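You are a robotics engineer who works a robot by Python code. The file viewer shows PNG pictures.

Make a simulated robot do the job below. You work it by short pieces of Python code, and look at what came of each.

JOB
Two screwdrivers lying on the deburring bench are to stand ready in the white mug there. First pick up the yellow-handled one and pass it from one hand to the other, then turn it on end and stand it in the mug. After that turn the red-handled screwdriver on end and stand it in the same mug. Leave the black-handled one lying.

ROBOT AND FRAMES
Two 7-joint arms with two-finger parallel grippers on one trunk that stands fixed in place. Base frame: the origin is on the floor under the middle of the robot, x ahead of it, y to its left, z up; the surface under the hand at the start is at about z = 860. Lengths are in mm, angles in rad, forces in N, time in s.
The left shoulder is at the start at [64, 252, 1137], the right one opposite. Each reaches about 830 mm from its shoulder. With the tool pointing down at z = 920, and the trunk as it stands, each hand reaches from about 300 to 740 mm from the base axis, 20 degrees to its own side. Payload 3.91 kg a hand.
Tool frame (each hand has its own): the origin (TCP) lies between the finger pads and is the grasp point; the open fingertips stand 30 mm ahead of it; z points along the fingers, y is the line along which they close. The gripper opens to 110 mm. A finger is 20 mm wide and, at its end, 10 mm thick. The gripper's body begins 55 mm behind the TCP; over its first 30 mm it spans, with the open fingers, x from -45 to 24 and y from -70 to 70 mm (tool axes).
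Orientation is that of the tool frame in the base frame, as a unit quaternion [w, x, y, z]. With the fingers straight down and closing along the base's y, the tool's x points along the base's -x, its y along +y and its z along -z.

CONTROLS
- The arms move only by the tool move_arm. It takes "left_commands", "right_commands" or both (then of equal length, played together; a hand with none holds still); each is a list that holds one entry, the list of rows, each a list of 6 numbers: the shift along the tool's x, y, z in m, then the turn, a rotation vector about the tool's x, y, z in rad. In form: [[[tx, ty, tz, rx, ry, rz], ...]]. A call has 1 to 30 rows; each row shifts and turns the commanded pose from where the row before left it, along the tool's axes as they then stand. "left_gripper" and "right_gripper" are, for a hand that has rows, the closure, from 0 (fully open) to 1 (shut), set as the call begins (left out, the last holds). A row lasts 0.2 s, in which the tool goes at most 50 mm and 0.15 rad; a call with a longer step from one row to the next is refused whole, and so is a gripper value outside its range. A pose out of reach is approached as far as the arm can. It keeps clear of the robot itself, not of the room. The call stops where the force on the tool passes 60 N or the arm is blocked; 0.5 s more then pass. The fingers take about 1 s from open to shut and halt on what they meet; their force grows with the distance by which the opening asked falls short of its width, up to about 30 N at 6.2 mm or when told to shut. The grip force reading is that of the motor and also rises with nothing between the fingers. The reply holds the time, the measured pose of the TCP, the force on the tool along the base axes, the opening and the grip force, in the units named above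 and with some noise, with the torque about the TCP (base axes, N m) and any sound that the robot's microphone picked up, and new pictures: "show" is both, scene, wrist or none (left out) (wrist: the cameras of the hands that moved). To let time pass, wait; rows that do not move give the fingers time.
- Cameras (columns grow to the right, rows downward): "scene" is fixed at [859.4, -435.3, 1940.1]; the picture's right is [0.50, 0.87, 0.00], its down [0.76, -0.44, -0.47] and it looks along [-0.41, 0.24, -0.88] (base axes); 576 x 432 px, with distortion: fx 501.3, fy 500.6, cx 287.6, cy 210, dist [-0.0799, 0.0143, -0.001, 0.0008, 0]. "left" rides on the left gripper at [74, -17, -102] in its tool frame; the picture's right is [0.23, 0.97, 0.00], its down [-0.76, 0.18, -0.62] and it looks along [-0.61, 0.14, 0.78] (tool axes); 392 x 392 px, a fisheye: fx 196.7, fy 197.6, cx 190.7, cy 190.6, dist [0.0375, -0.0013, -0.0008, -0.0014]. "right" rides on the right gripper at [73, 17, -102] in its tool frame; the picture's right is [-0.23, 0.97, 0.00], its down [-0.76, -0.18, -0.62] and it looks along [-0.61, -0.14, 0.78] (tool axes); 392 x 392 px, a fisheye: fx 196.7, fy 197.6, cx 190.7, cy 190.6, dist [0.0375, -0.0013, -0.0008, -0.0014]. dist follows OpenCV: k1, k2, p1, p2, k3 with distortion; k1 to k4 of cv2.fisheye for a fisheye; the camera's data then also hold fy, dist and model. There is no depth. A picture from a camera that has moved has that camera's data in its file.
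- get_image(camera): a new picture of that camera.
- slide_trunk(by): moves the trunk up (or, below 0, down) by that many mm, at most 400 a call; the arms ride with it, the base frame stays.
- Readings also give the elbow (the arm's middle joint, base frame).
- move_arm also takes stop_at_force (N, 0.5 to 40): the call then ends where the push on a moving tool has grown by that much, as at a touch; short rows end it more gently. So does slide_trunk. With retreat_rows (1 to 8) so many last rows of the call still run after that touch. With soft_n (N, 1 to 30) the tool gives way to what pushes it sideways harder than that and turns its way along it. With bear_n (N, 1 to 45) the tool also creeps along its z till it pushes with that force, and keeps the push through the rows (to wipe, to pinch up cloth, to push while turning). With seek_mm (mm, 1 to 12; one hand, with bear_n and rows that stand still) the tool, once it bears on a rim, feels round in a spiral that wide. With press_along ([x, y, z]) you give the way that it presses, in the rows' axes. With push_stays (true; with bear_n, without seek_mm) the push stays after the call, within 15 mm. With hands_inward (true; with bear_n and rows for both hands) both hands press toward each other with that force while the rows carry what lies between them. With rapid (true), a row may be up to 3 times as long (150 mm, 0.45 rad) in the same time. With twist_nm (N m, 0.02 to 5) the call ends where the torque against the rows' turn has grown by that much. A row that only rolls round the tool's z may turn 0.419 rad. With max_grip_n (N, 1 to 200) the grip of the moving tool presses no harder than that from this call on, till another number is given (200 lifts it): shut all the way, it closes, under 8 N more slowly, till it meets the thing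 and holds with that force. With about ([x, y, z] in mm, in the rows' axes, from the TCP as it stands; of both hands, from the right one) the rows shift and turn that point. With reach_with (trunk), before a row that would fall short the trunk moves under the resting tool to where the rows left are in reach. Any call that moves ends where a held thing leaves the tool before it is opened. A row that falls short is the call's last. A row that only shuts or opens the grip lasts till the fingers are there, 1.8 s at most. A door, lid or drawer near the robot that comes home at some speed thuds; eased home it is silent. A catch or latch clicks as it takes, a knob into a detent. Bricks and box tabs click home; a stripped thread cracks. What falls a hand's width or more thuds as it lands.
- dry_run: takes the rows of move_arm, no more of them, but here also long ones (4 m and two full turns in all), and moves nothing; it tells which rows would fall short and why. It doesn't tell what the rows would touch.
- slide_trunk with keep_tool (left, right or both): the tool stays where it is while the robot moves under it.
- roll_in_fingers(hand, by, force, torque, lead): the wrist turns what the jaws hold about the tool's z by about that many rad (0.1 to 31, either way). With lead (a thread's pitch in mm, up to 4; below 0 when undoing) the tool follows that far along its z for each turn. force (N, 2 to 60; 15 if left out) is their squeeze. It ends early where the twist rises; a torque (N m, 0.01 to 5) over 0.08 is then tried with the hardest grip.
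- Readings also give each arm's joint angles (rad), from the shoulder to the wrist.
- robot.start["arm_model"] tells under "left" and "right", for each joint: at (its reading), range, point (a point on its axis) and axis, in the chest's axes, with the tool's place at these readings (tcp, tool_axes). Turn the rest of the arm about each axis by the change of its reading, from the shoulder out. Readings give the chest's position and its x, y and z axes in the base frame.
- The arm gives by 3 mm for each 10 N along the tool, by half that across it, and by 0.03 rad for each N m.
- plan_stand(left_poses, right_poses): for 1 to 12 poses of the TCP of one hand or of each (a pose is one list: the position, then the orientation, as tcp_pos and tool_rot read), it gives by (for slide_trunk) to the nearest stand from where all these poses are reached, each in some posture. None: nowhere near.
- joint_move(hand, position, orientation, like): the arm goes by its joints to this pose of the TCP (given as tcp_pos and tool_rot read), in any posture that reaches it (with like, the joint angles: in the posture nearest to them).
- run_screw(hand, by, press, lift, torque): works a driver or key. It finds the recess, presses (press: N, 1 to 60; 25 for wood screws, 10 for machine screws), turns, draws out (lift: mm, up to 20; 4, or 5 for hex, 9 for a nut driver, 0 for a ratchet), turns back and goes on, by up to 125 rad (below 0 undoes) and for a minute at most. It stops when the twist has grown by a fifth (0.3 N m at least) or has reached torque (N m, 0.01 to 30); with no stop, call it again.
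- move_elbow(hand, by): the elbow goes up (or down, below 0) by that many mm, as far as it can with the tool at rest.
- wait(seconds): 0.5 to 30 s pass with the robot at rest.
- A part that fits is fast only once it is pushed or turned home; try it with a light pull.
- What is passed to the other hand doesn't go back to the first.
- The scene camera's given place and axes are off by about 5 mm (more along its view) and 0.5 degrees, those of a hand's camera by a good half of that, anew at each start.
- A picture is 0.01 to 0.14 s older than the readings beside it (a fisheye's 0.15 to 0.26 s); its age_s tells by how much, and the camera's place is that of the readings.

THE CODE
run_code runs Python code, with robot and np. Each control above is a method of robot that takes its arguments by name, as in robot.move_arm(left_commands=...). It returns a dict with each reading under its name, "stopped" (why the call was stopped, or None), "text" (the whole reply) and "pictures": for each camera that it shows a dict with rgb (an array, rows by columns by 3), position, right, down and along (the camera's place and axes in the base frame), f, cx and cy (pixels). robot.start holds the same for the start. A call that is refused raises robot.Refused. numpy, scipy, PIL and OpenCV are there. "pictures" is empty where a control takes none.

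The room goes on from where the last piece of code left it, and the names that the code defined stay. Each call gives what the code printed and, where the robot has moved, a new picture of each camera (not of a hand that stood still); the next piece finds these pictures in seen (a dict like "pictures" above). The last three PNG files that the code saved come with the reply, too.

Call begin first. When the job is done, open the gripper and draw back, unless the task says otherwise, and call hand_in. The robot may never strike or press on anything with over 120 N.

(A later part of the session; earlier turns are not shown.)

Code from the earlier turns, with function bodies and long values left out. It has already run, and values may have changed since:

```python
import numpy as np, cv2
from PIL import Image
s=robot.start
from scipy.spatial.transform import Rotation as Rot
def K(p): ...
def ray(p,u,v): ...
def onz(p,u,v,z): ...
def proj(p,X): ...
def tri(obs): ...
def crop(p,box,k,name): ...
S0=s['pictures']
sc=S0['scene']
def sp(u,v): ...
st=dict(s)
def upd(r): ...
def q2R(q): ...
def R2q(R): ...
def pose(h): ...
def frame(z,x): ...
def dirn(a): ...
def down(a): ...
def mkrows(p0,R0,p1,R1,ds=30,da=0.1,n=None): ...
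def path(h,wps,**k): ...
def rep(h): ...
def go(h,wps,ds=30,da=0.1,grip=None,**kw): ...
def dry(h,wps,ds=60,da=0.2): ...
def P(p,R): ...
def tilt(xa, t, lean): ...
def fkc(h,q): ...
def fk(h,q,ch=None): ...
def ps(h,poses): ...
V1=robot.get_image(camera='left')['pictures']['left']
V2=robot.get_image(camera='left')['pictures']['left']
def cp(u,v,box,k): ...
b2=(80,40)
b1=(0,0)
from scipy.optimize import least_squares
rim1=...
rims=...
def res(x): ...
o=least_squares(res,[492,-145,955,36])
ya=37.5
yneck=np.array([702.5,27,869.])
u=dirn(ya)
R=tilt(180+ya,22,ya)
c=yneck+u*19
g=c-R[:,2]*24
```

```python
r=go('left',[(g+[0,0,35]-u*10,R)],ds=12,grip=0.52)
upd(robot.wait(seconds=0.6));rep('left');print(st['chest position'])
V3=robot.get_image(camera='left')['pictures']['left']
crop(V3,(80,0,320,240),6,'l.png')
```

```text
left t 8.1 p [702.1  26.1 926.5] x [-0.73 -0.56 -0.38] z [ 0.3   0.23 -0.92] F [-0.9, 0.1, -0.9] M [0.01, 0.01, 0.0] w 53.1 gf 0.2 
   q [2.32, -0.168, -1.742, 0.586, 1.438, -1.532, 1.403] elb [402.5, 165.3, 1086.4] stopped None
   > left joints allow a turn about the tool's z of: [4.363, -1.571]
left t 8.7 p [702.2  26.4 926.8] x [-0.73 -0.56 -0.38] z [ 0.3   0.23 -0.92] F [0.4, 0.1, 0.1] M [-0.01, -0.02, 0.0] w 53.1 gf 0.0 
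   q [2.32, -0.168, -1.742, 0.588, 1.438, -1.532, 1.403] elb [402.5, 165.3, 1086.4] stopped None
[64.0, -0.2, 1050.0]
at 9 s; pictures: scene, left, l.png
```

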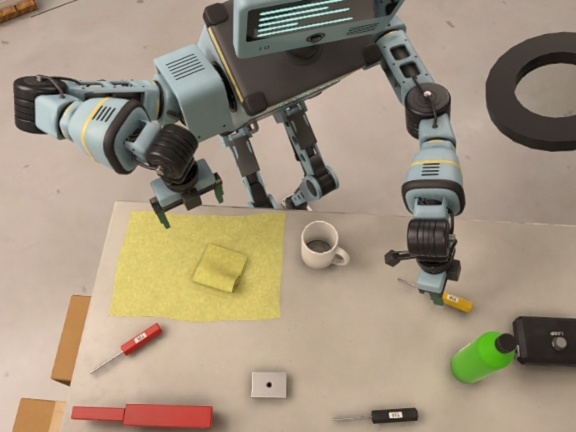

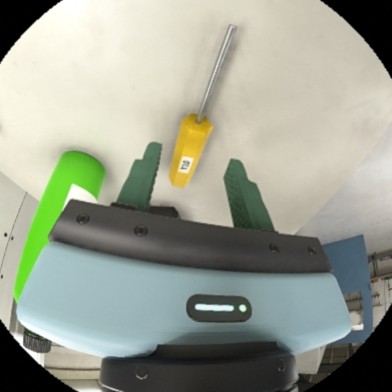

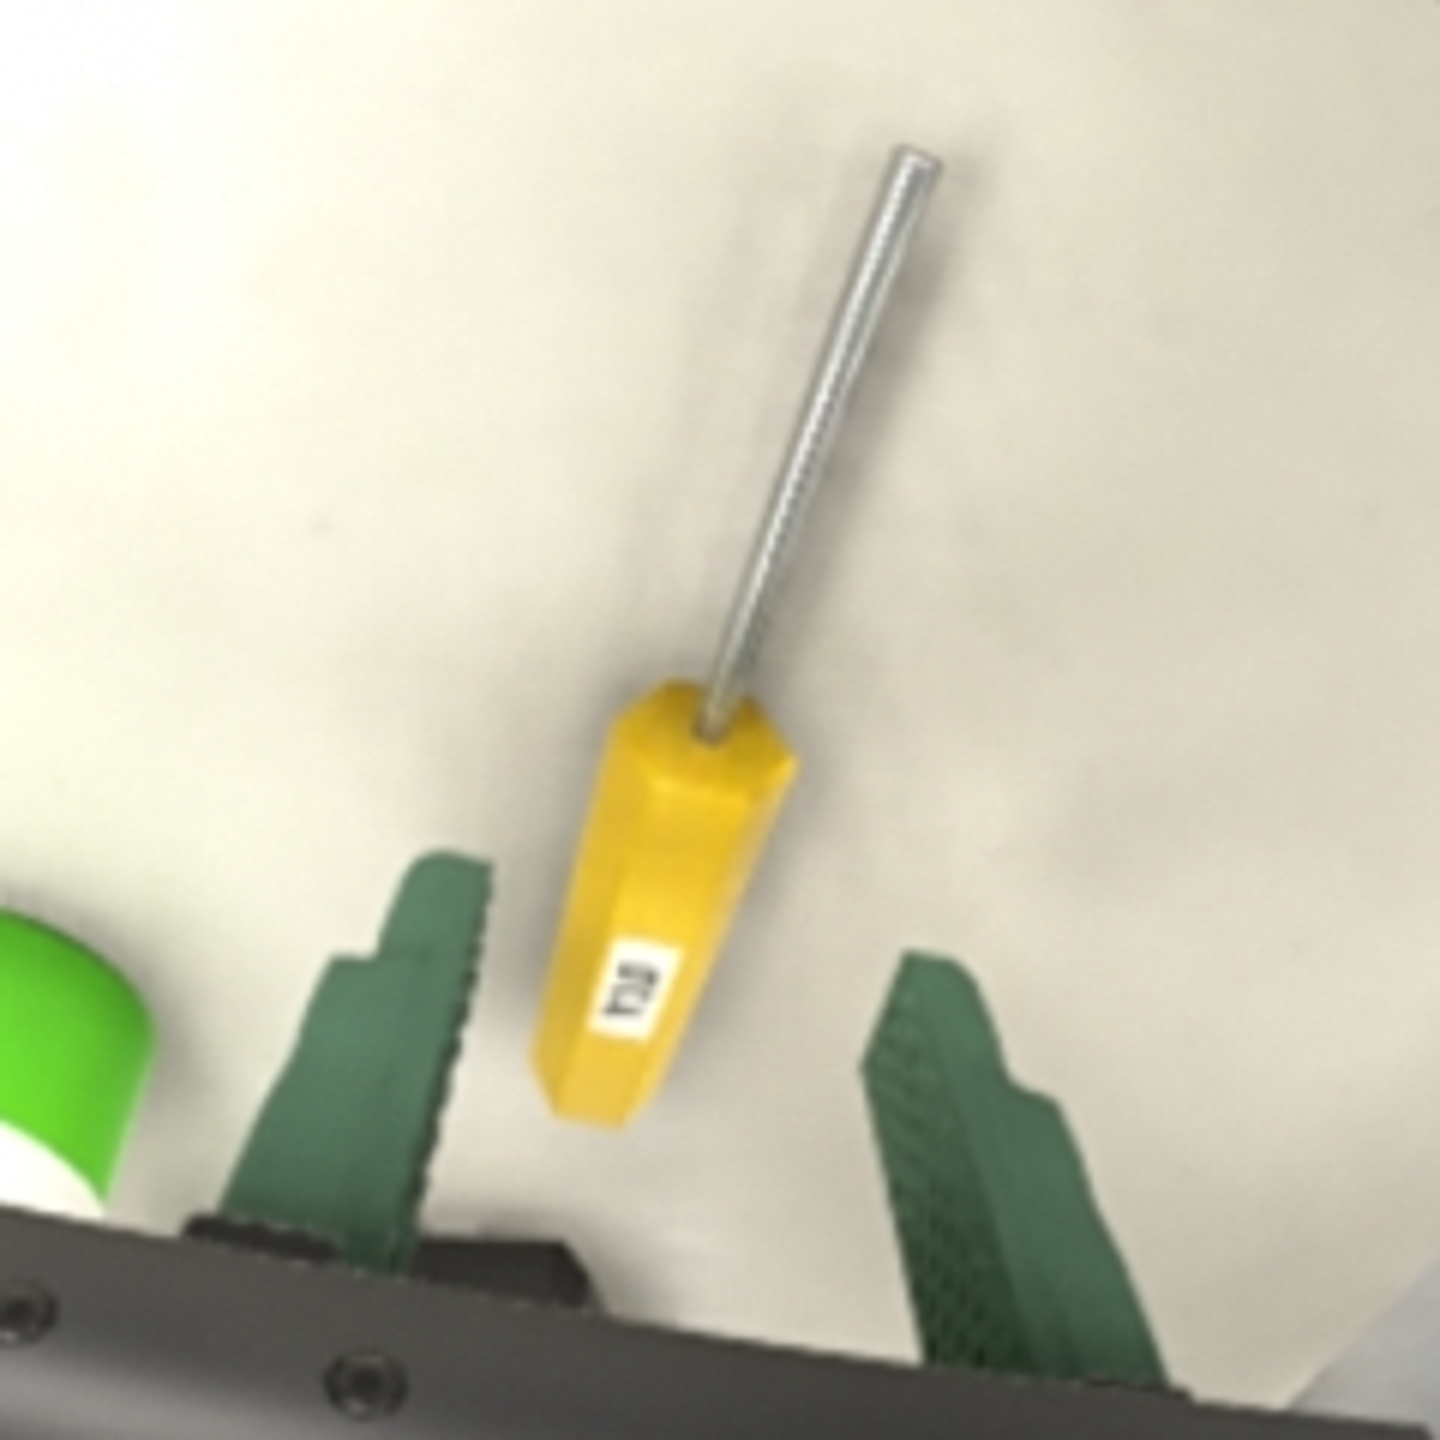

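```python
b3=(80,0)
print('neck',tri([(V3,*cp(707,736,b3,6)),(V2,*cp(719,358,b2,6)),(V1,*cp(565,738,b1,4)),(sc,*sp(1297,878))]))
print('tip',tri([(V3,*cp(921,153,b3,6)),(V2,221.5,30.5),(V1,*cp(535,603,b1,4)),(sc,*sp(1195,837))]))
for z in (868,871):
  for n,(uu,v,dz) in dict(neck=(707,736,0),nl=(613,718,0),nr=(799,759,0),el=(533,1066,0),tl=(650,781,11),tr=(753,798,11),etl=(557,1117,11),etr=(625,1128,11),tip=(921,153,0)).items():
    print(z,n,onz(V3,*cp(uu,v,b3,6),z+dz))
p,Rm=pose('left')
for sy in(-1,1):
  for sx in (10,-10):
    print(sy,sx,(proj(V3,p+Rm@[sx,sy*26.5,30])-b3+.5)*6)
```

```text
neck (array([704.27,  28.13, 865.42]), [array([-0.66,  1.44]), array([-0.68, -0.02]), array([ 0.49, -0.41]), array([-0.31, -0.06])])
tip (array([638.36, -20.17, 866.14]), [array([-0.53,  3.36]), array([-0.03, -0.05]), array([-0.1 , -0.37]), array([-0.58, -0.13])])
868 neck [701.31  25.58 868.  ]
868 nl [709.52  15.62 868.  ]
868 nr [693.55  36.06 868.  ]
868 el [780.36  70.02 868.  ]
868 tl [705.58  20.3  879.  ]
868 tr [696.59  30.34 879.  ]
868 etl [775.68  74.11 879.  ]
868 etr [767.27  84.16 879.  ]
868 tip [636.79 -22.21 868.  ]
871 neck [699.55  23.69 871.  ]
871 nl [707.56  13.98 871.  ]
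871 nr [691.98  33.92 871.  ]
871 el [776.68  67.05 871.  ]
871 tl [703.53  18.37 882.  ]
871 tr [694.78  28.14 882.  ]
871 etl [771.77  70.75 882.  ]
871 etr [763.58  80.53 882.  ]
871 tip [636.59 -22.94 871.  ]
-1 10 [475.56 859.55]
-1 -10 [453.71 997.07]
1 10 [890.76 948.06]
1 -10 [ 842.33 1073.78]
at 9 s; pictures: none, as the robot has not moved
```

```python
ya=37.0; u=dirn(ya); R=tilt(180+ya,22,ya); yneck=np.array([703.2,25.2,868.]); c=yneck+u*18; g=c-R[:,2]*24
r=go('left',[(g+[0,0,12],R)],ds=8)
r=go('left',[(g-[0,0,7],R)],ds=1.5,stop_at_force=3)
```

```text
left t 9.7 p [711.6  29.5 900.7] x [-0.74 -0.56 -0.37] z [ 0.3   0.23 -0.93] F [0.3, 0.0, 0.5] M [0.0, 0.0, 0.0] w 53.1 gf 0.0 
   q [2.271, -0.183, -1.742, 0.525, 1.419, -1.489, 1.363] elb [400.7, 163.6, 1071.9] stopped None
   > left joints allow a turn about the tool's z of: [4.363, -1.571]
left t 12.1 p [708.5  30.6 891.4] x [-0.74 -0.56 -0.37] z [ 0.29  0.23 -0.93] F [-0.8, -0.2, 1.4] M [0.02, 0.01, 0.04] w 53.1 gf 0.1 
   q [2.253, -0.171, -1.737, 0.553, 1.401, -1.482, 1.384] elb [402.7, 167.7, 1065.4] stopped stopped in row 10 (left hand): the force on the tool changed by as much as was asked; the commanded pose now lies on the row's line, as far along as the tool got
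   > left joints allow a turn about the tool's z of: [4.363, -1.571]
   > stopped in row 10 (left hand): the force on the tool changed by as much as was asked; the commanded pose now lies on the row's line, as far along as the tool got
at 12 s; pictures: scene, left
```

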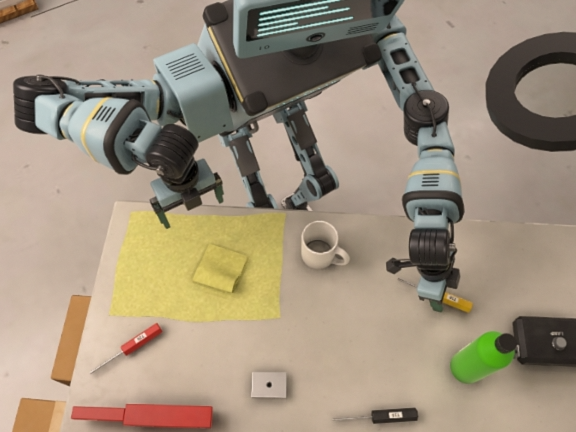

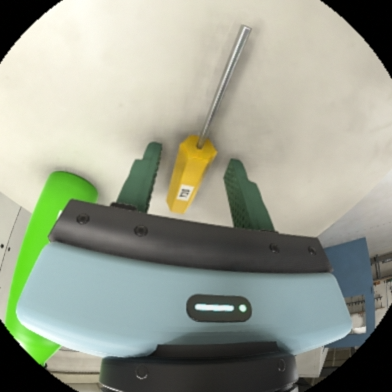

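```python
def hold(h,n=1,grip=None,**kw):
    a={h+'_commands':[[[0.]*6]*n]}
    if grip is not None:a[h+'_gripper']=grip
    r=upd(robot.move_arm(**a,**kw));rep(h);return r
p,Rm=pose('left')
go('left',[(p+[0,0,1.2],Rm)])
hold('left',3,grip=0.72)
hold('left',5,grip=1.0)
V4=robot.get_image(camera='left')['pictures']['left']
crop(V4,(80,0,320,240),6,'l.png')
```

```text
left t 12.6 p [710.   29.7 893.5] x [-0.74 -0.56 -0.37] z [ 0.3   0.23 -0.93] F [-0.3, 0.2, 0.1] M [-0.03, 0.01, 0.02] w 53.1 gf 0.1 
   q [2.255, -0.169, -1.737, 0.559, 1.401, -1.482, 1.386] elb [402.8, 168.6, 1066.2] stopped None
   > left joints allow a turn about the tool's z of: [4.363, -1.571]
left t 13.6 p [711.   28.7 892.5] x [-0.74 -0.56 -0.37] z [ 0.3   0.23 -0.93] F [-0.1, -0.2, -0.2] M [0.02, 0.03, 0.0] w 31.3 gf 0.0 
   q [2.255, -0.173, -1.735, 0.548, 1.401, -1.482, 1.381] elb [402.2, 163.8, 1066.3] stopped None
   > left joints allow a turn about the tool's z of: [4.363, -1.571]
left t 15.0 p [711.   28.7 892.6] x [-0.74 -0.56 -0.38] z [ 0.3   0.23 -0.93] F [0.6, 0.5, 0.1] M [0.0, 0.04, -0.02] w 24.6 gf 30.0 
   q [2.255, -0.173, -1.735, 0.548, 1.401, -1.482, 1.381] elb [402.2, 163.8, 1066.3] stopped None
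   > left joints allow a turn about the tool's z of: [4.363, -1.571]
at 15 s; pictures: scene, left, l.png
```

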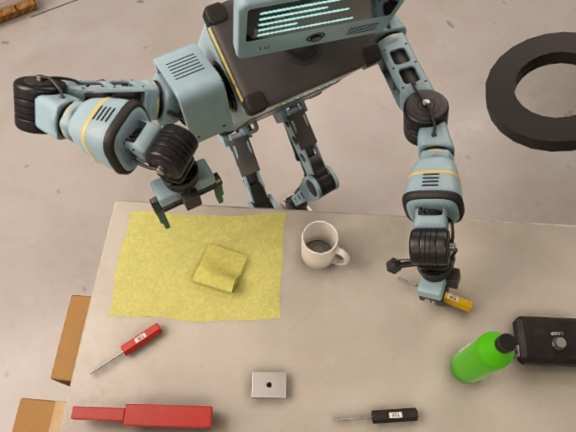

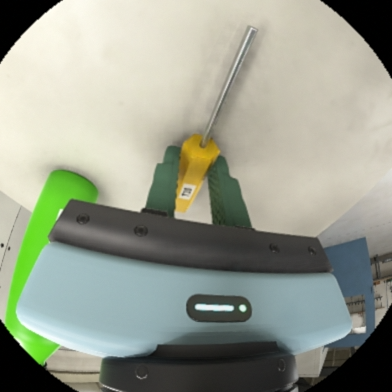

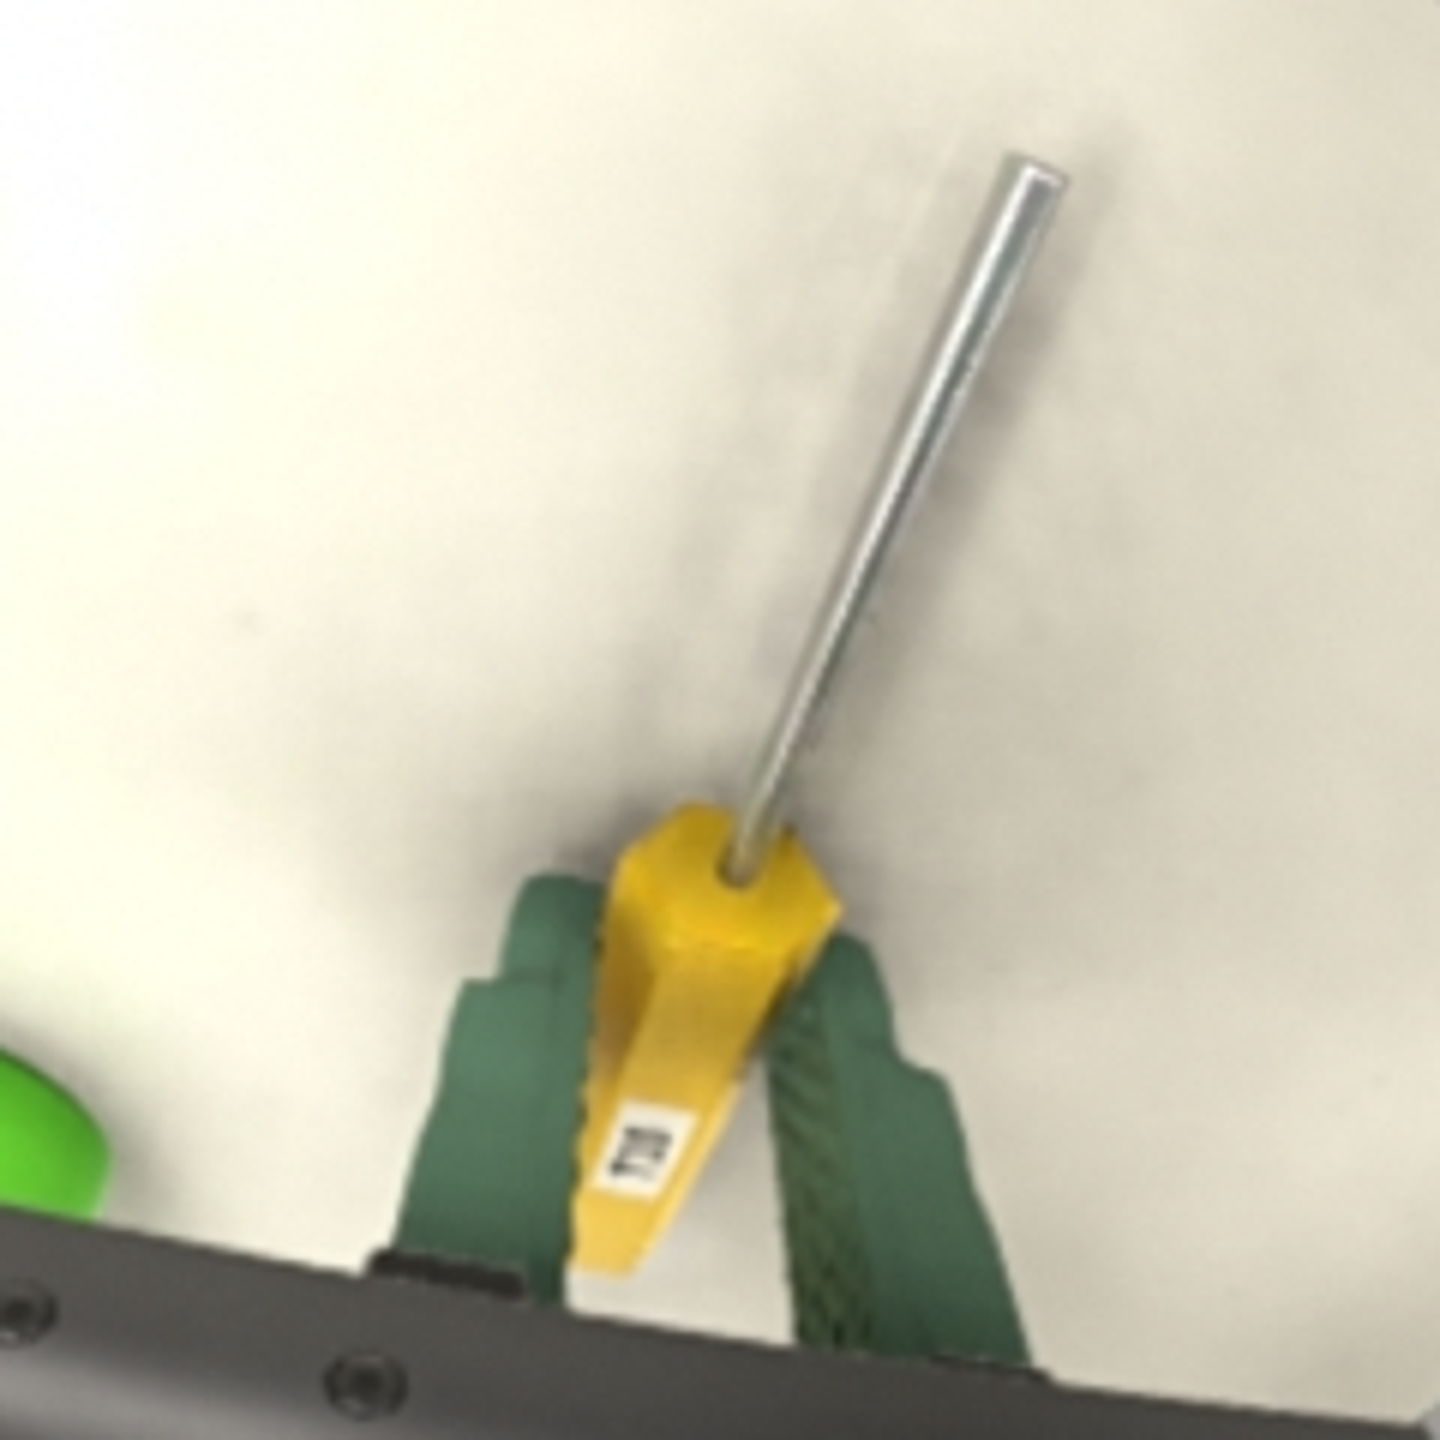

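```python
pg,Rg=pose('left')
for n,(uu,v) in dict(neck=(735,873),tip=(1040,165)).items():
    X=onz(V4,*cp(uu,v,b3,6),871); print(n,X,Rg.T@(X-pg))
X=onz(V4,*cp(600,1273,b3,6),882.3); print('endtop',X,Rg.T@(X-[0,0,11.3]-pg))
go('left',[(pg+[0,0,25]-u*5,Rg)],ds=6)
go('left',[(pg+[0,0,70]-u*45,Rg)],ds=15)
upd(robot.wait(seconds=0.6));rep('left')
V5=robot.get_image(camera='left')['pictures']['left']
crop(V5,(80,0,320,240),6,'l.png')
```

```text
neck [696.57  25.52 871.  ] [20.53  6.22 14.99]
tip [634.5  -19.57 871.  ] [ 91.64   7.81 -13.73]
endtop [763.64  76.98 882.3 ] [-57.86   6.69  46.65]
left t 16.5 p [706.8  26.5 917. ] x [-0.74 -0.56 -0.37] z [ 0.3   0.22 -0.93] F [0.0, -0.1, -0.8] M [-0.01, 0.01, 0.0] w 24.6 gf 30.2 
   q [2.292, -0.173, -1.71, 0.559, 1.405, -1.522, 1.377] elb [401.1, 164.5, 1077.8] stopped None
   > left joints allow a turn about the tool's z of: [4.363, -1.571]
left t 17.8 p [674.1   1.9 964.3] x [-0.74 -0.56 -0.37] z [ 0.3   0.23 -0.93] F [-0.1, -0.6, -0.3] M [-0.04, 0.02, 0.03] w 24.6 gf 29.3 
   q [2.374, -0.145, -1.656, 0.723, 1.419, -1.628, 1.491] elb [399.0, 174.9, 1109.8] stopped None
   > left joints allow a turn about the tool's z of: [4.363, -1.396]
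left t 18.4 p [674.5   2.3 964.1] x [-0.74 -0.56 -0.38] z [ 0.3   0.23 -0.93] F [0.1, 0.1, -0.1] M [-0.03, 0.02, 0.0] w 24.6 gf 30.3 
   q [2.374, -0.145, -1.656, 0.723, 1.421, -1.628, 1.489] elb [399.0, 174.9, 1109.8] stopped None
at 18 s; pictures: scene, left, l.png
```

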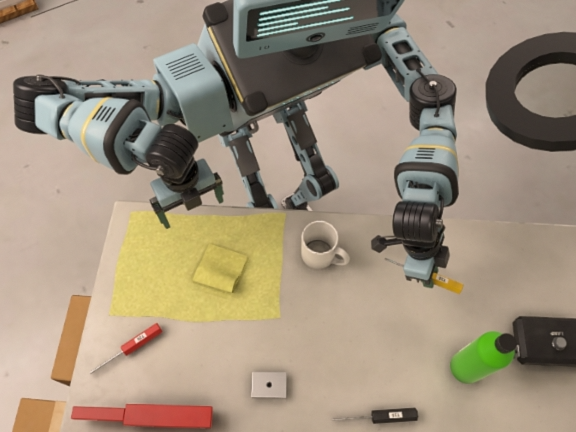

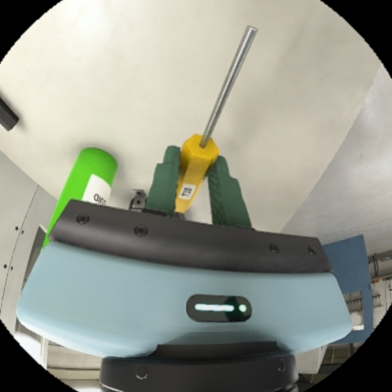

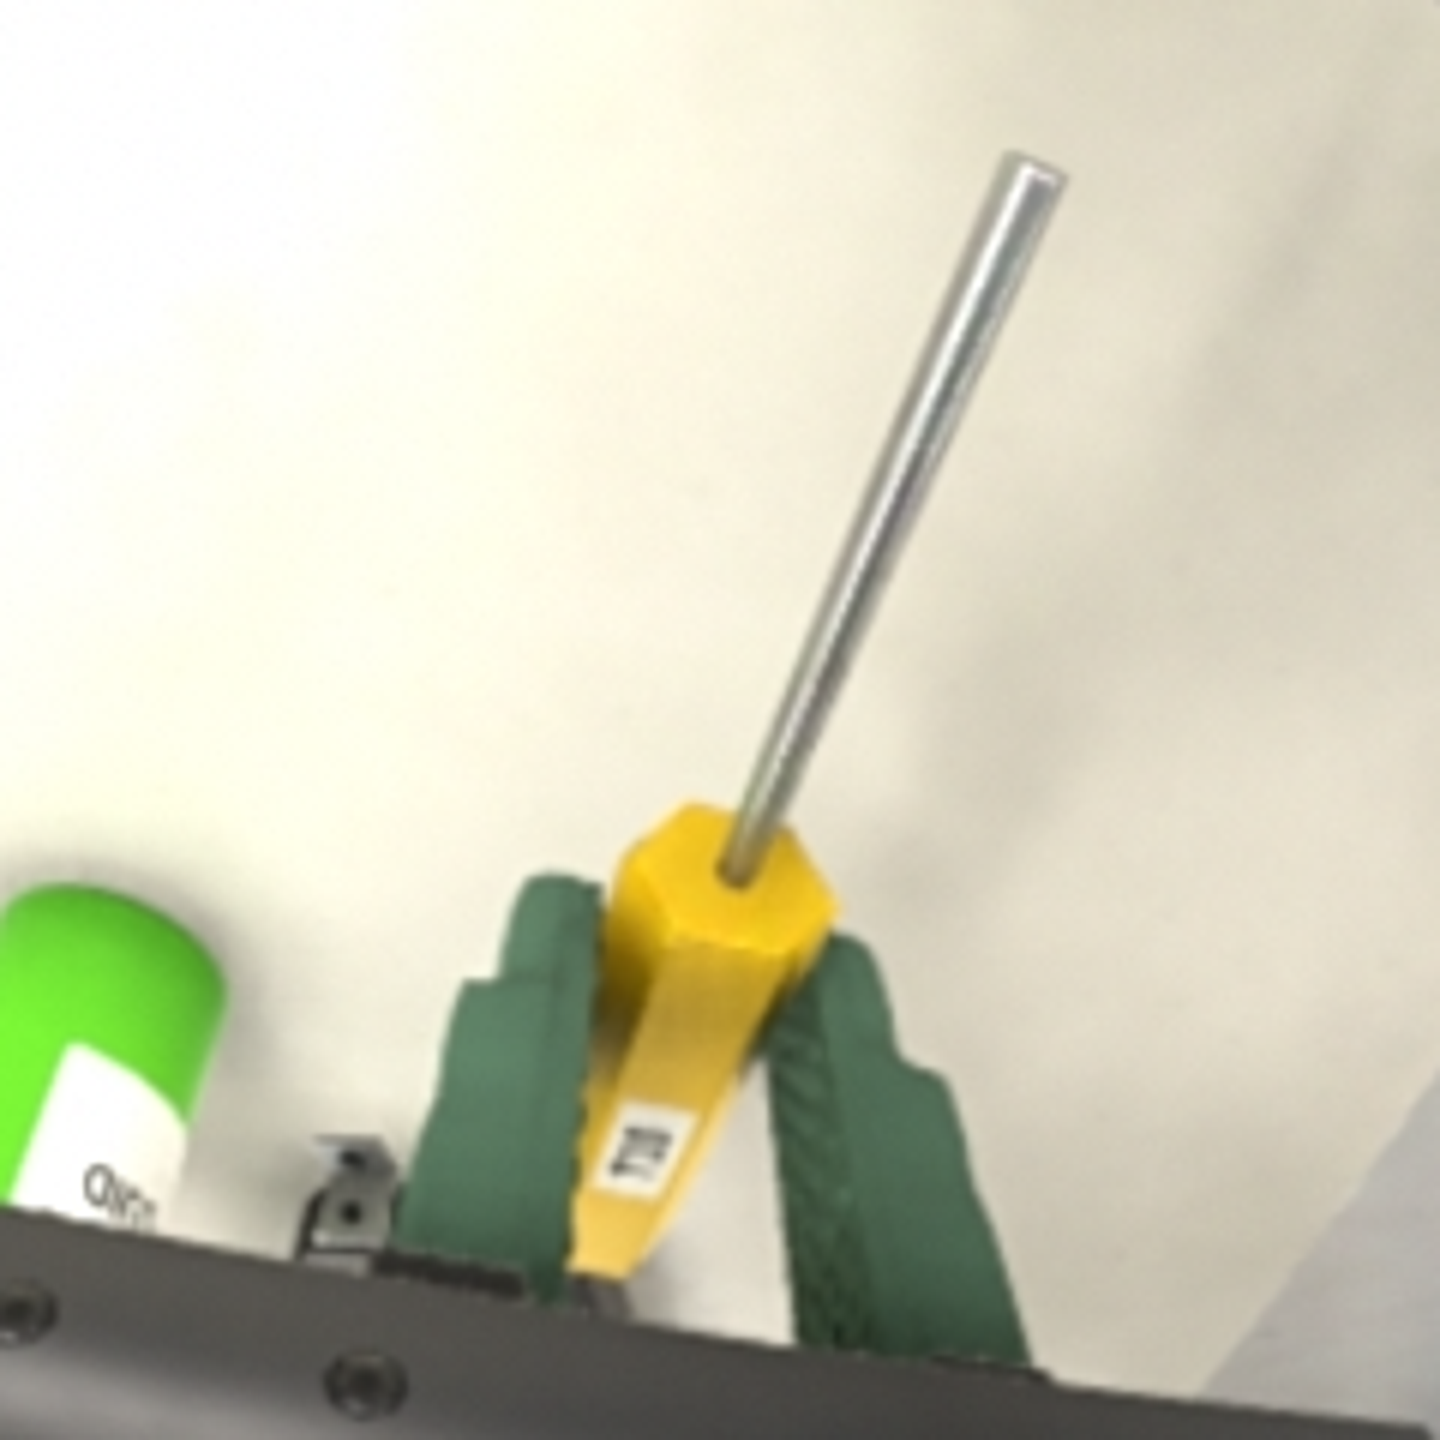

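```python
p,Rm=pose('left')
print(Rg.T@(V4['position']-pg),Rm.T@(V5['position']-p))
print(Rm.T@V5['along'],Rm.T@V5['right'])
def camtool(h):
    sg=-1 if h=='left' else 1
    pp=S0[h]; p0=np.array(s[h+'_tcp_pos']);R0=q2R(s[h+'_tool_rot'])
    d=dict(pp); d['position']=np.array([74,-17,-102.]) if h=='left' else np.array([73,17,-102.])
    for k in('right','down','along'): d[k]=R0.T@pp[k]
    return d
CL=camtool('left');CR=camtool('right')
def ony(p,u,v,y):
    d=ray(p,u,v); return p['position']+d*(y-p['position'][1])/d[1]
def onplane(p,u,v,n,c):
    d=ray(p,u,v); return p['position']+d*((c-p['position']@n)/(d@n))
n=Rg.T@[0,0,1.]; cc=871-pg[2]
for nm,(uu,v) in dict(neck=(735,873),tip=(1040,165),nl=(618,861),nr=(840,910)).items():
    print(nm,onplane(CL,*cp(uu,v,b3,6),n,cc))
```

```text
[  72.27  -13.6  -101.42] [  72.72  -15.5  -102.47]
[-0.6   0.14  0.78] [ 0.23  0.97 -0.  ]
neck [21.91  2.83 14.44]
tip [ 93.15   4.21 -14.34]
nl [20.04 -9.73 15.22]
nr [20.03 15.51 15.17]
at 18 s; pictures: none, as the robot has not moved
```

```python
go('left',[([600,40,1010],Rg)],ds=20)
r=upd(robot.slide_trunk(by=100)); rep('left');rep('right');print(st['chest position'])
NL=np.array([21,0,14.7]); DL=np.array([.927,0,-.375])
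def hand_over(N,phi,roll=-30,depth=75):
    a=dirn(phi)
    RL=Rot.from_rotvec(a*np.radians(roll)).as_matrix()@tilt(phi,22,phi+180)
    pL=np.array(N,float)-RL@NL
    RR=frame(a,[0,0,1]); pR=np.array(N,float)-a*depth
    return (pL,RL),(pR,RR)
for N,phi in (([570,20,1090],90),([570,20,1090],70),([570,0,1090],55),([570,-40,1090],70)):
    L,Rr=hand_over(N,phi); a=dirn(phi)
    print(N,phi); dry('left',[([570,40,1110],down(160)),L]); dry('right',[(Rr[0]-a*120+[0,0,30],tilt(phi+40,30,phi)),(Rr[0]-a*100,Rr[1]),Rr])
```

```text
left t 19.8 p [ 601.3   40.3 1011. ] x [-0.74 -0.56 -0.38] z [ 0.3   0.23 -0.93] F [0.1, 0.4, -0.6] M [-0.02, 0.02, -0.02] w 24.5 gf 29.9 
   q [2.48, 0.133, -1.611, 1.286, 1.506, -1.745, 1.759] elb [394.4, 266.7, 1149.0] stopped None
   > left joints allow a turn about the tool's z of: [4.712, -1.222]
left t 21.6 p [ 599.    40.  1107.7] x [-0.74 -0.56 -0.37] z [ 0.3   0.22 -0.93] F [0.8, -0.5, -0.3] M [0.0, 0.03, 0.03] w 24.5 gf 30.1 
   q [2.082, 0.058, -1.175, 1.199, 1.056, -2.009, 1.613] elb [395.6, 242.6, 1170.4] stopped None
right t 21.6 p [ 336.6 -369.4 1144.8] x [-1.  0.  0.] z [ 0.  0. -1.] F [0.4, -0.1, 0.0] M [-0.01, 0.01, 0.0] w 109.8 gf 0.1 
   q [0.541, 2.098, 0.297, 2.162, 2.215, -1.566, 0.648] elb [79.4, -534.9, 1318.4] stopped None
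[44.7, -0.3, 1151.2]
[570, 20, 1090] 90
every row is in reach
right hand would fall short: row 12, 13, 14, 15 (row 12: joint 1, 5 at its end (1 is at the shoulder); short by 3.0 mm and 0.07 rad; another posture of the arm reaches the last pose; with reach_with the robot looks for a place from which the rows are in reach)
[570, 20, 1090] 70
every row is in reach
right hand would fall short: row 14, 15, 16 (row 14: joint 1, 5 at its end (1 is at the shoulder); short by 6.0 mm and 0.14 rad; another posture of the arm reaches the last pose; with reach_with the robot looks for a place from which the rows are in reach)
[570, 0, 1090] 55
every row is in reach
every row is in reach
[570, -40, 1090] 70
every row is in reach
right hand would fall short: row 14, 15, 16 (row 14: joint 1, 5 at its end (1 is at the shoulder); short by 6.0 mm and 0.192 rad; another posture of the arm reaches the last pose; with reach_with the robot looks for a place from which the rows are in reach)
at 22 s; pictures: scene, right, left
```

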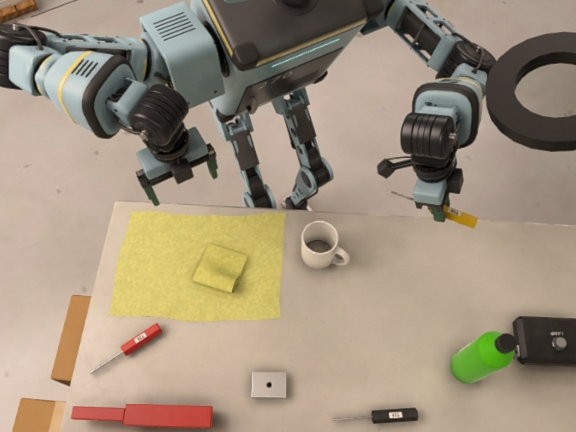

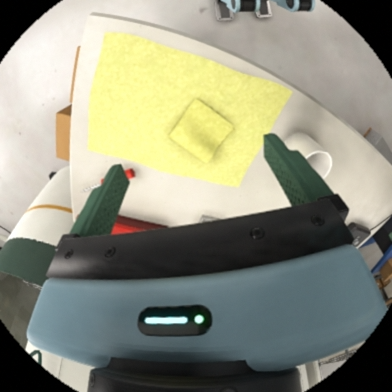

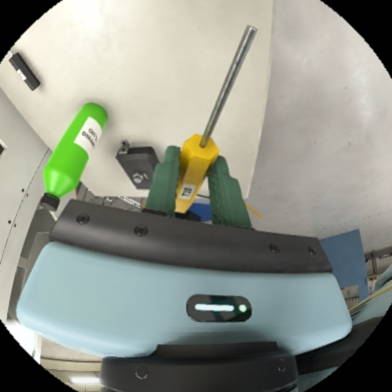

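```python
N=np.array([575,-10,1090.]);phi=52
L,Rr=hand_over(N,phi); a=dirn(phi)
r=dry('left',[([570,40,1110],tilt(160,15,0)),L]); r2=dry('right',[(Rr[0]-a*120+[0,0,30],tilt(phi+40,30,phi)),(Rr[0]-a*100,Rr[1]),Rr])
if 'every row' in r['text']:
    go('left',[([570,40,1110],tilt(160,15,0)),L],ds=20,da=0.09)
    upd(robot.wait(seconds=0.5));rep('left')
```

```text
every row is in reach
every row is in reach
left t 29.2 p [ 560.2  -14.6 1109.8] x [ 0.72  0.61 -0.32] z [ 0.14 -0.58 -0.8 ] F [-0.2, -0.9, -0.1] M [-0.01, -0.01, -0.01] w 24.5 gf 29.6 
   q [1.983, 0.342, -1.131, 1.496, 1.621, -1.361, -1.201] elb [385.6, 338.8, 1139.8] stopped None
   > left joints allow a turn about the tool's z of: [1.745, -4.189]
left t 29.7 p [ 560.1  -14.6 1109.7] x [ 0.72  0.61 -0.32] z [ 0.14 -0.58 -0.8 ] F [-0.4, -0.3, -0.5] M [0.0, 0.0, -0.02] w 24.5 gf 30.0 
   q [1.983, 0.342, -1.131, 1.496, 1.62, -1.361, -1.199] elb [385.6, 338.8, 1139.8] stopped None
at 30 s; pictures: scene, left
```

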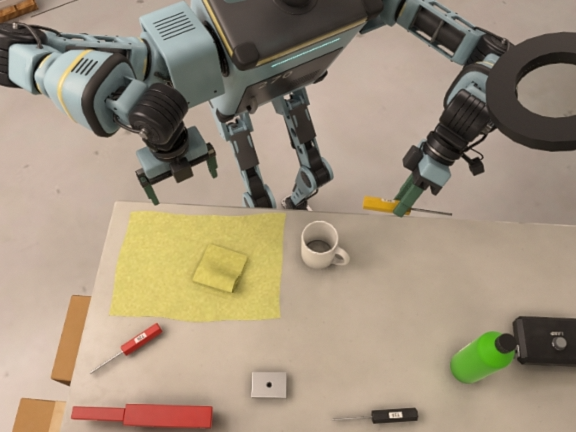

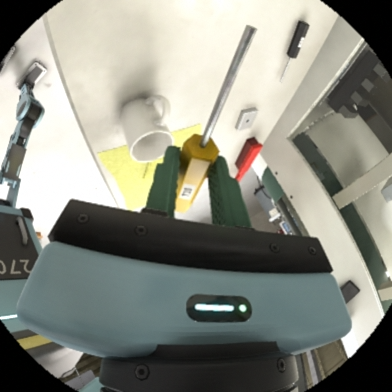

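```python
sc1=robot.get_image(camera='scene')['pictures']['scene']
im=Image.new('RGB',(2*176*4,240*4))
for i,pp in enumerate((sc,sc1)): im.paste(Image.fromarray(pp['rgb']).crop((400,0,576,240)).resize((704,960),Image.BICUBIC),(704*i,0))
im.save('ring.png')
d=ray(sc,565,90)
for z in (1250,1300,1350,1400,1450,1500,1600):
    X=onz(sc,565,90,z); print(z,X,'edge',onz(sc,486,88,z),onz(sc,565,33,z),[proj(V,X).round() for V in (V2,V3,V5)])
crop(V2,(0,200,392,392),4,'l.png')
print(np.array(fk('left',st['left_joint angles'])[2]))
```

```text
1250 [ 575.73  319.11 1250.  ] edge [ 499.62  190.01 1250.  ] [ 466.26  432.   1250.  ] [array([341., 389.]), array([355., 427.]), array([347., 406.])]
1300 [ 596.29  264.45 1300.  ] edge [ 525.69  144.71 1300.  ] [ 494.75  369.16 1300.  ] [array([317., 425.]), array([330., 463.]), array([324., 444.])]
1350 [ 616.84  209.79 1350.  ] edge [ 551.76   99.4  1350.  ] [ 523.23  306.32 1350.  ] [array([285., 460.]), array([297., 494.]), array([294., 479.])]
1400 [ 637.39  155.13 1400.  ] edge [ 577.82   54.1  1400.  ] [ 551.72  243.49 1400.  ] [array([248., 489.]), array([257., 514.]), array([256., 506.])]
1450 [ 657.94  100.47 1450.  ] edge [ 603.89    8.79 1450.  ] [ 580.2   180.65 1450.  ] [array([208., 508.]), array([216., 519.]), array([215., 520.])]
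1500 [ 678.5    45.81 1500.  ] edge [ 629.96  -36.52 1500.  ] [ 608.68  117.81 1500.  ] [array([169., 517.]), array([179., 511.]), array([176., 520.])]
1600 [ 719.6   -63.51 1600.  ] edge [ 682.09 -127.13 1600.  ] [ 665.65   -7.87 1600.  ] [array([105., 509.]), array([125., 470.]), array([116., 490.])]
[[  62.54  181.4  1143.36]
 [  62.54  251.4  1143.36]
 [ 156.48  284.88 1139.08]
 [ 385.44  337.43 1141.4 ]
 [ 451.39  268.36 1179.2 ]
 [ 533.33   96.01 1264.2 ]
 [ 540.82   63.95 1220.13]]
at 30 s; pictures: ring.png, l.png
```

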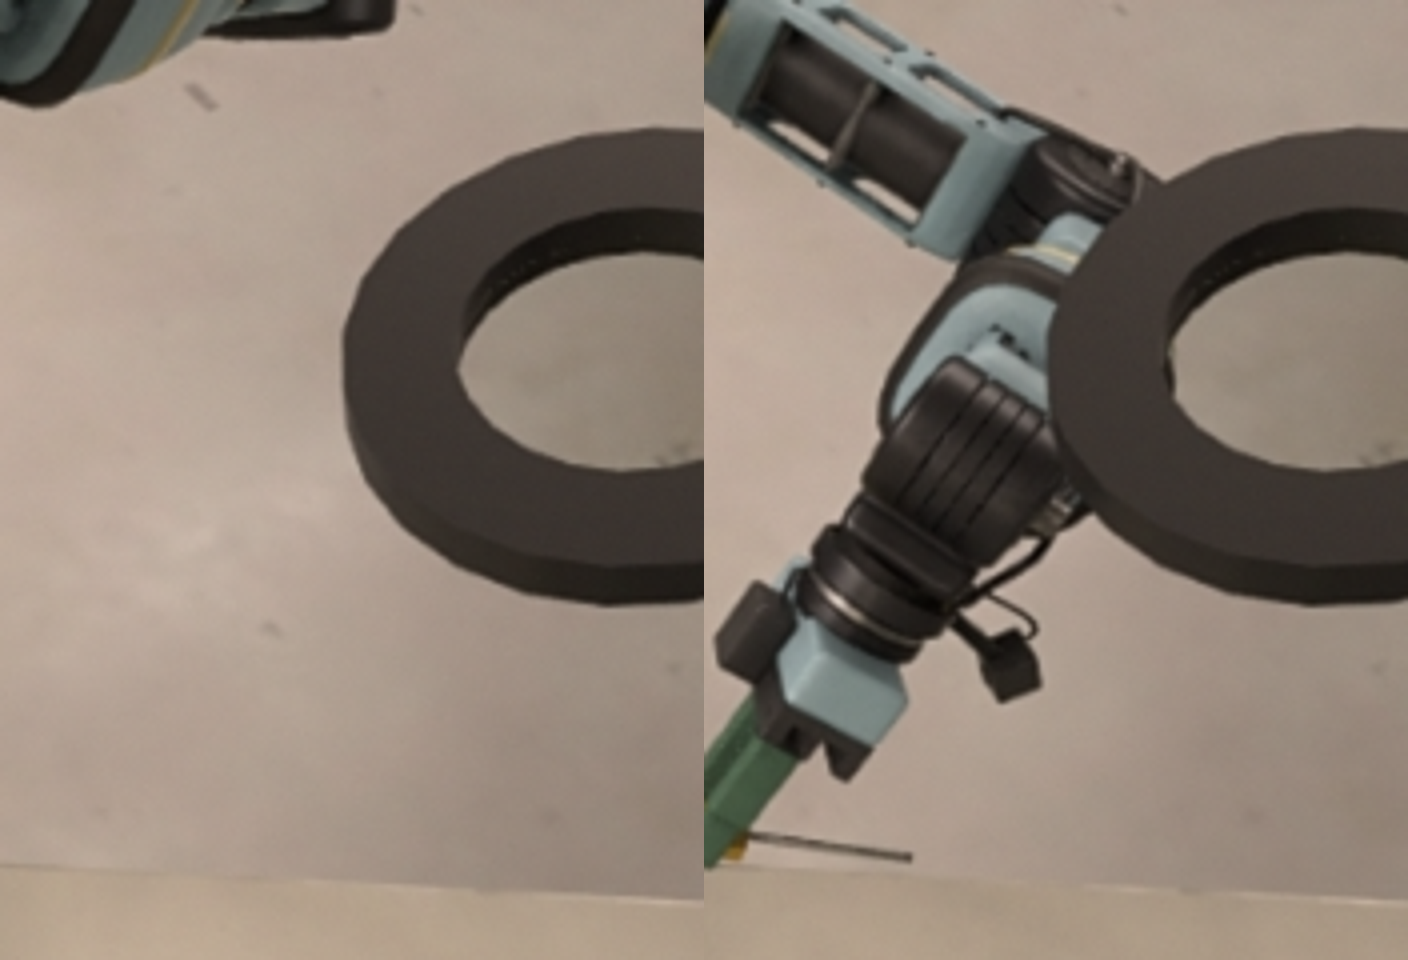

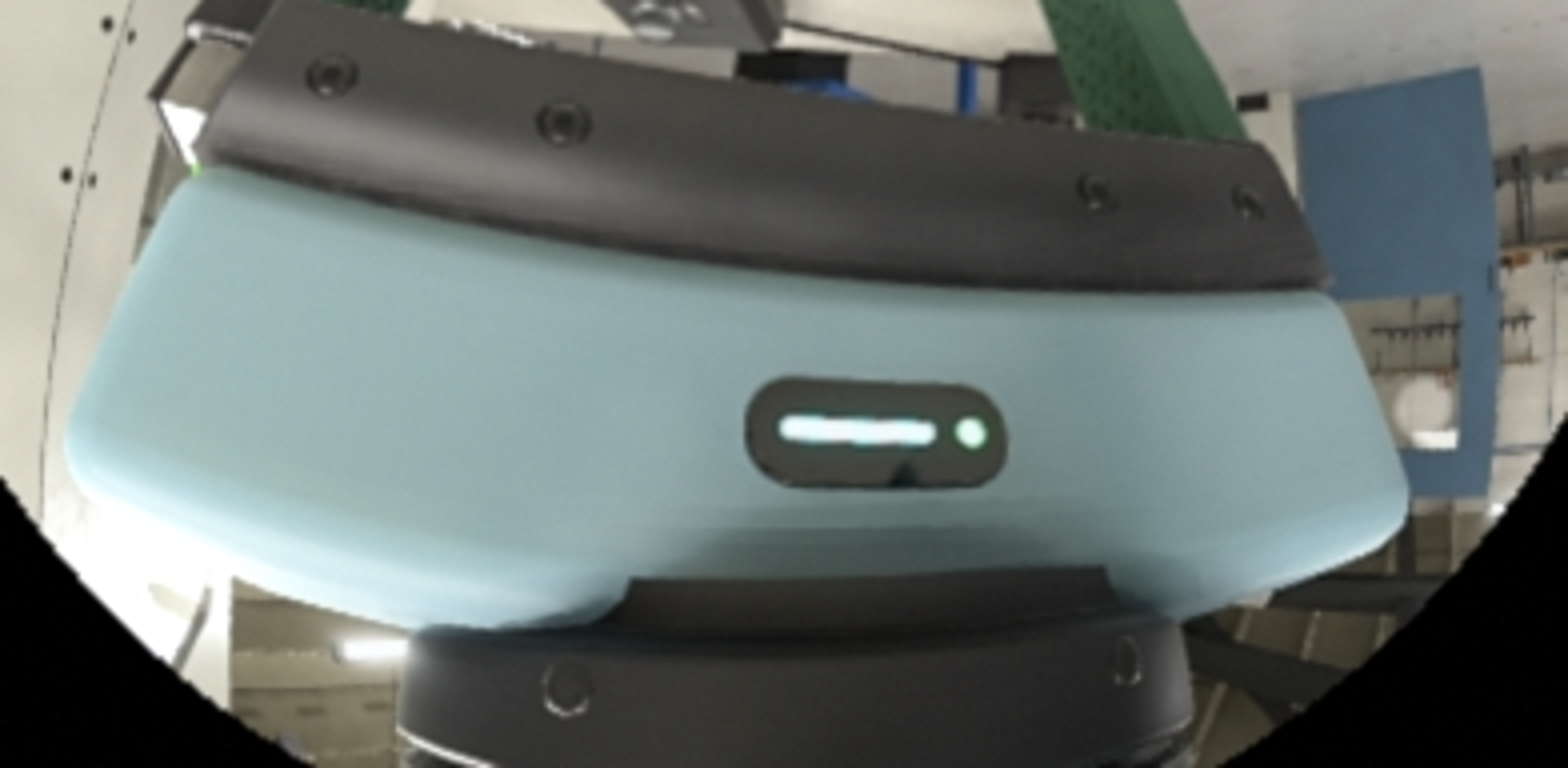

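```python
Rup=frame(a+[0,0,0.3],[0,0,1])
w=[(Rr[0]-a*170+[0,0,40],tilt(phi+40,30,phi)),(Rr[0]-a*150+[0,0,40],Rr[1])]
r=dry('right',w+[(Rr[0]-a*150+[0,0,90],Rup)])
r=dry('right',w)
print(w[0][0],w[1][0])
```

```text
every row is in reach
every row is in reach
[ 424.16 -203.06 1130.  ] [ 436.48 -187.3  1130.  ]
at 30 s; pictures: scene
```

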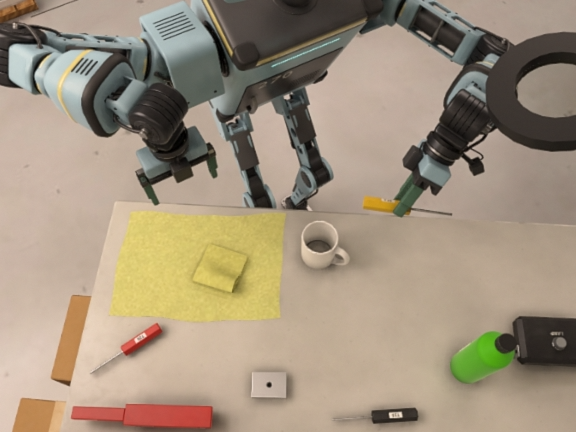

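```python
go('right',w[:1],da=0.11)
W0=robot.get_image(camera='right')['pictures']['right']
go('right',w[1:]+[(Rr[0]-a*150+[0,0,90],Rup)],da=0.11)
upd(robot.wait(seconds=0.5))
W1=robot.get_image(camera='right')['pictures']['right']
crop(W1,(0,0,392,260),4,'r.png')
```

```text
right t 33.0 p [ 423.9 -201.6 1131.3] x [-0.16  0.92  0.36] z [ 0.31  0.39 -0.87] F [0.0, -0.1, 1.5] M [-0.01, 0.01, 0.02] w 109.8 gf 0.0 
   q [0.204, 2.323, 0.525, 2.213, 2.309, -0.757, 2.283] elb [146.1, -484.3, 1360.7] stopped None
   > right joints allow a turn about the tool's z of: [1.047, -5.585]
right t 36.7 p [ 436.7 -188.4 1178.2] x [-0.18 -0.23  0.96] z [0.59 0.76 0.29] F [0.6, -0.5, 0.9] M [-0.02, 0.01, -0.02] w 109.8 gf 0.0 
   q [-0.77, 1.723, 1.138, 2.445, 1.784, 0.408, 2.875] elb [141.0, -576.4, 1155.1] stopped None
   > right joints allow a turn about the tool's z of: [0.0, -5.934]
at 37 s; pictures: scene, right, r.png
```

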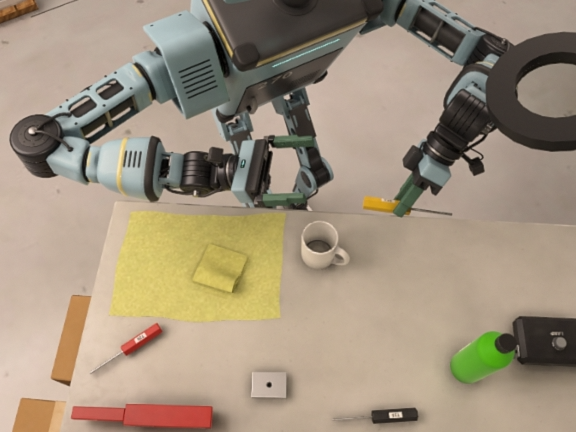

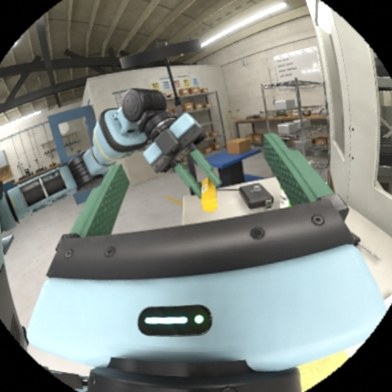

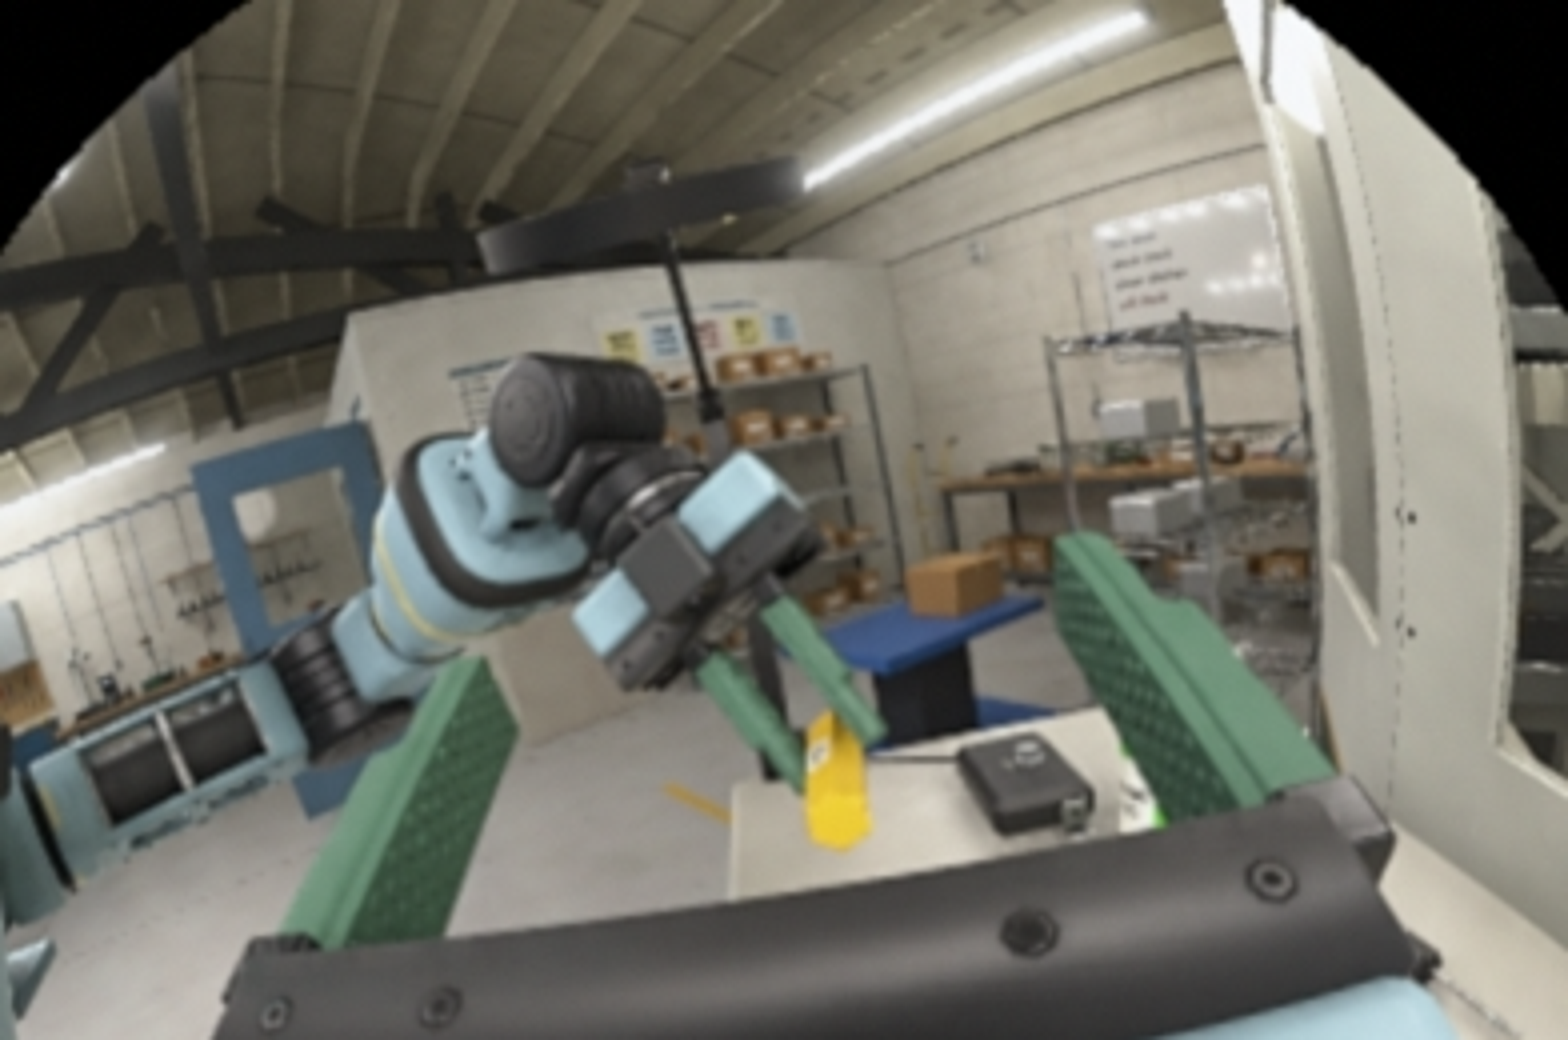

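```python
print('ring',tri([(W1,*cp(640,222,b1,4)),(sc,565,91)]))
go('right',[(Rr[0]-a*70,Rr[1])],ds=20,da=0.08,grip=0.45)
upd(robot.wait(seconds=0.6));rep('right');rep('left')
W2=robot.get_image(camera='right')['pictures']['right']
sc2=robot.get_image(camera='scene')['pictures']['scene']
crop(W2,(80,0,320,240),6,'r.png');crop(sc2,(270,120,470,270),7,'s.png')
pL,RL=pose('left')
for nm,X in dict(neck=NL,end=NL-87*DL).items():
    Xw=pL+RL@X; print(nm,Xw,(proj(W2,Xw)-b3+.5)*6,(proj(sc2,Xw)-[270,120]+.5)*7)
```

```text
ring (array([ 634.5 ,  160.  , 1396.33]), [array([0.99, 0.41]), array([-0.24, -1.89])])
right t 38.9 p [ 485.1 -124.7 1090.5] x [-0.  0.  1.] z [0.61 0.79 0.  ] F [0.0, -0.1, -0.1] M [-0.02, -0.03, 0.01] w 60.2 gf 0.1 
   q [-0.731, 2.061, 0.946, 2.32, 2.241, 0.433, 2.45] elb [235.8, -534.9, 1192.9] stopped None
   > right joints allow a turn about the tool's z of: [1.047, -5.934]
right t 39.5 p [ 485.3 -124.5 1090.6] x [-0.  0.  1.] z [0.61 0.79 0.  ] F [-0.1, -0.8, -0.2] M [0.01, 0.01, -0.02] w 60.2 gf 0.1 
   q [-0.731, 2.061, 0.946, 2.321, 2.241, 0.433, 2.45] elb [235.8, -534.9, 1192.9] stopped None
left t 39.5 p [ 560.3  -14.3 1109.7] x [ 0.72  0.61 -0.32] z [ 0.14 -0.58 -0.8 ] F [-0.4, 0.0, 0.8] M [0.01, 0.01, 0.01] w 24.5 gf 29.9 
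   q [1.986, 0.342, -1.129, 1.496, 1.62, -1.363, -1.197] elb [385.6, 338.8, 1139.8] stopped None
neck [ 577.41   -9.97 1091.11] [673.16 691.31] [954.7  629.29]
end [ 523.72  -78.43 1091.07] [673.05 859.21] [640.58 589.92]
at 40 s; pictures: scene, right, r.png, s.png
```

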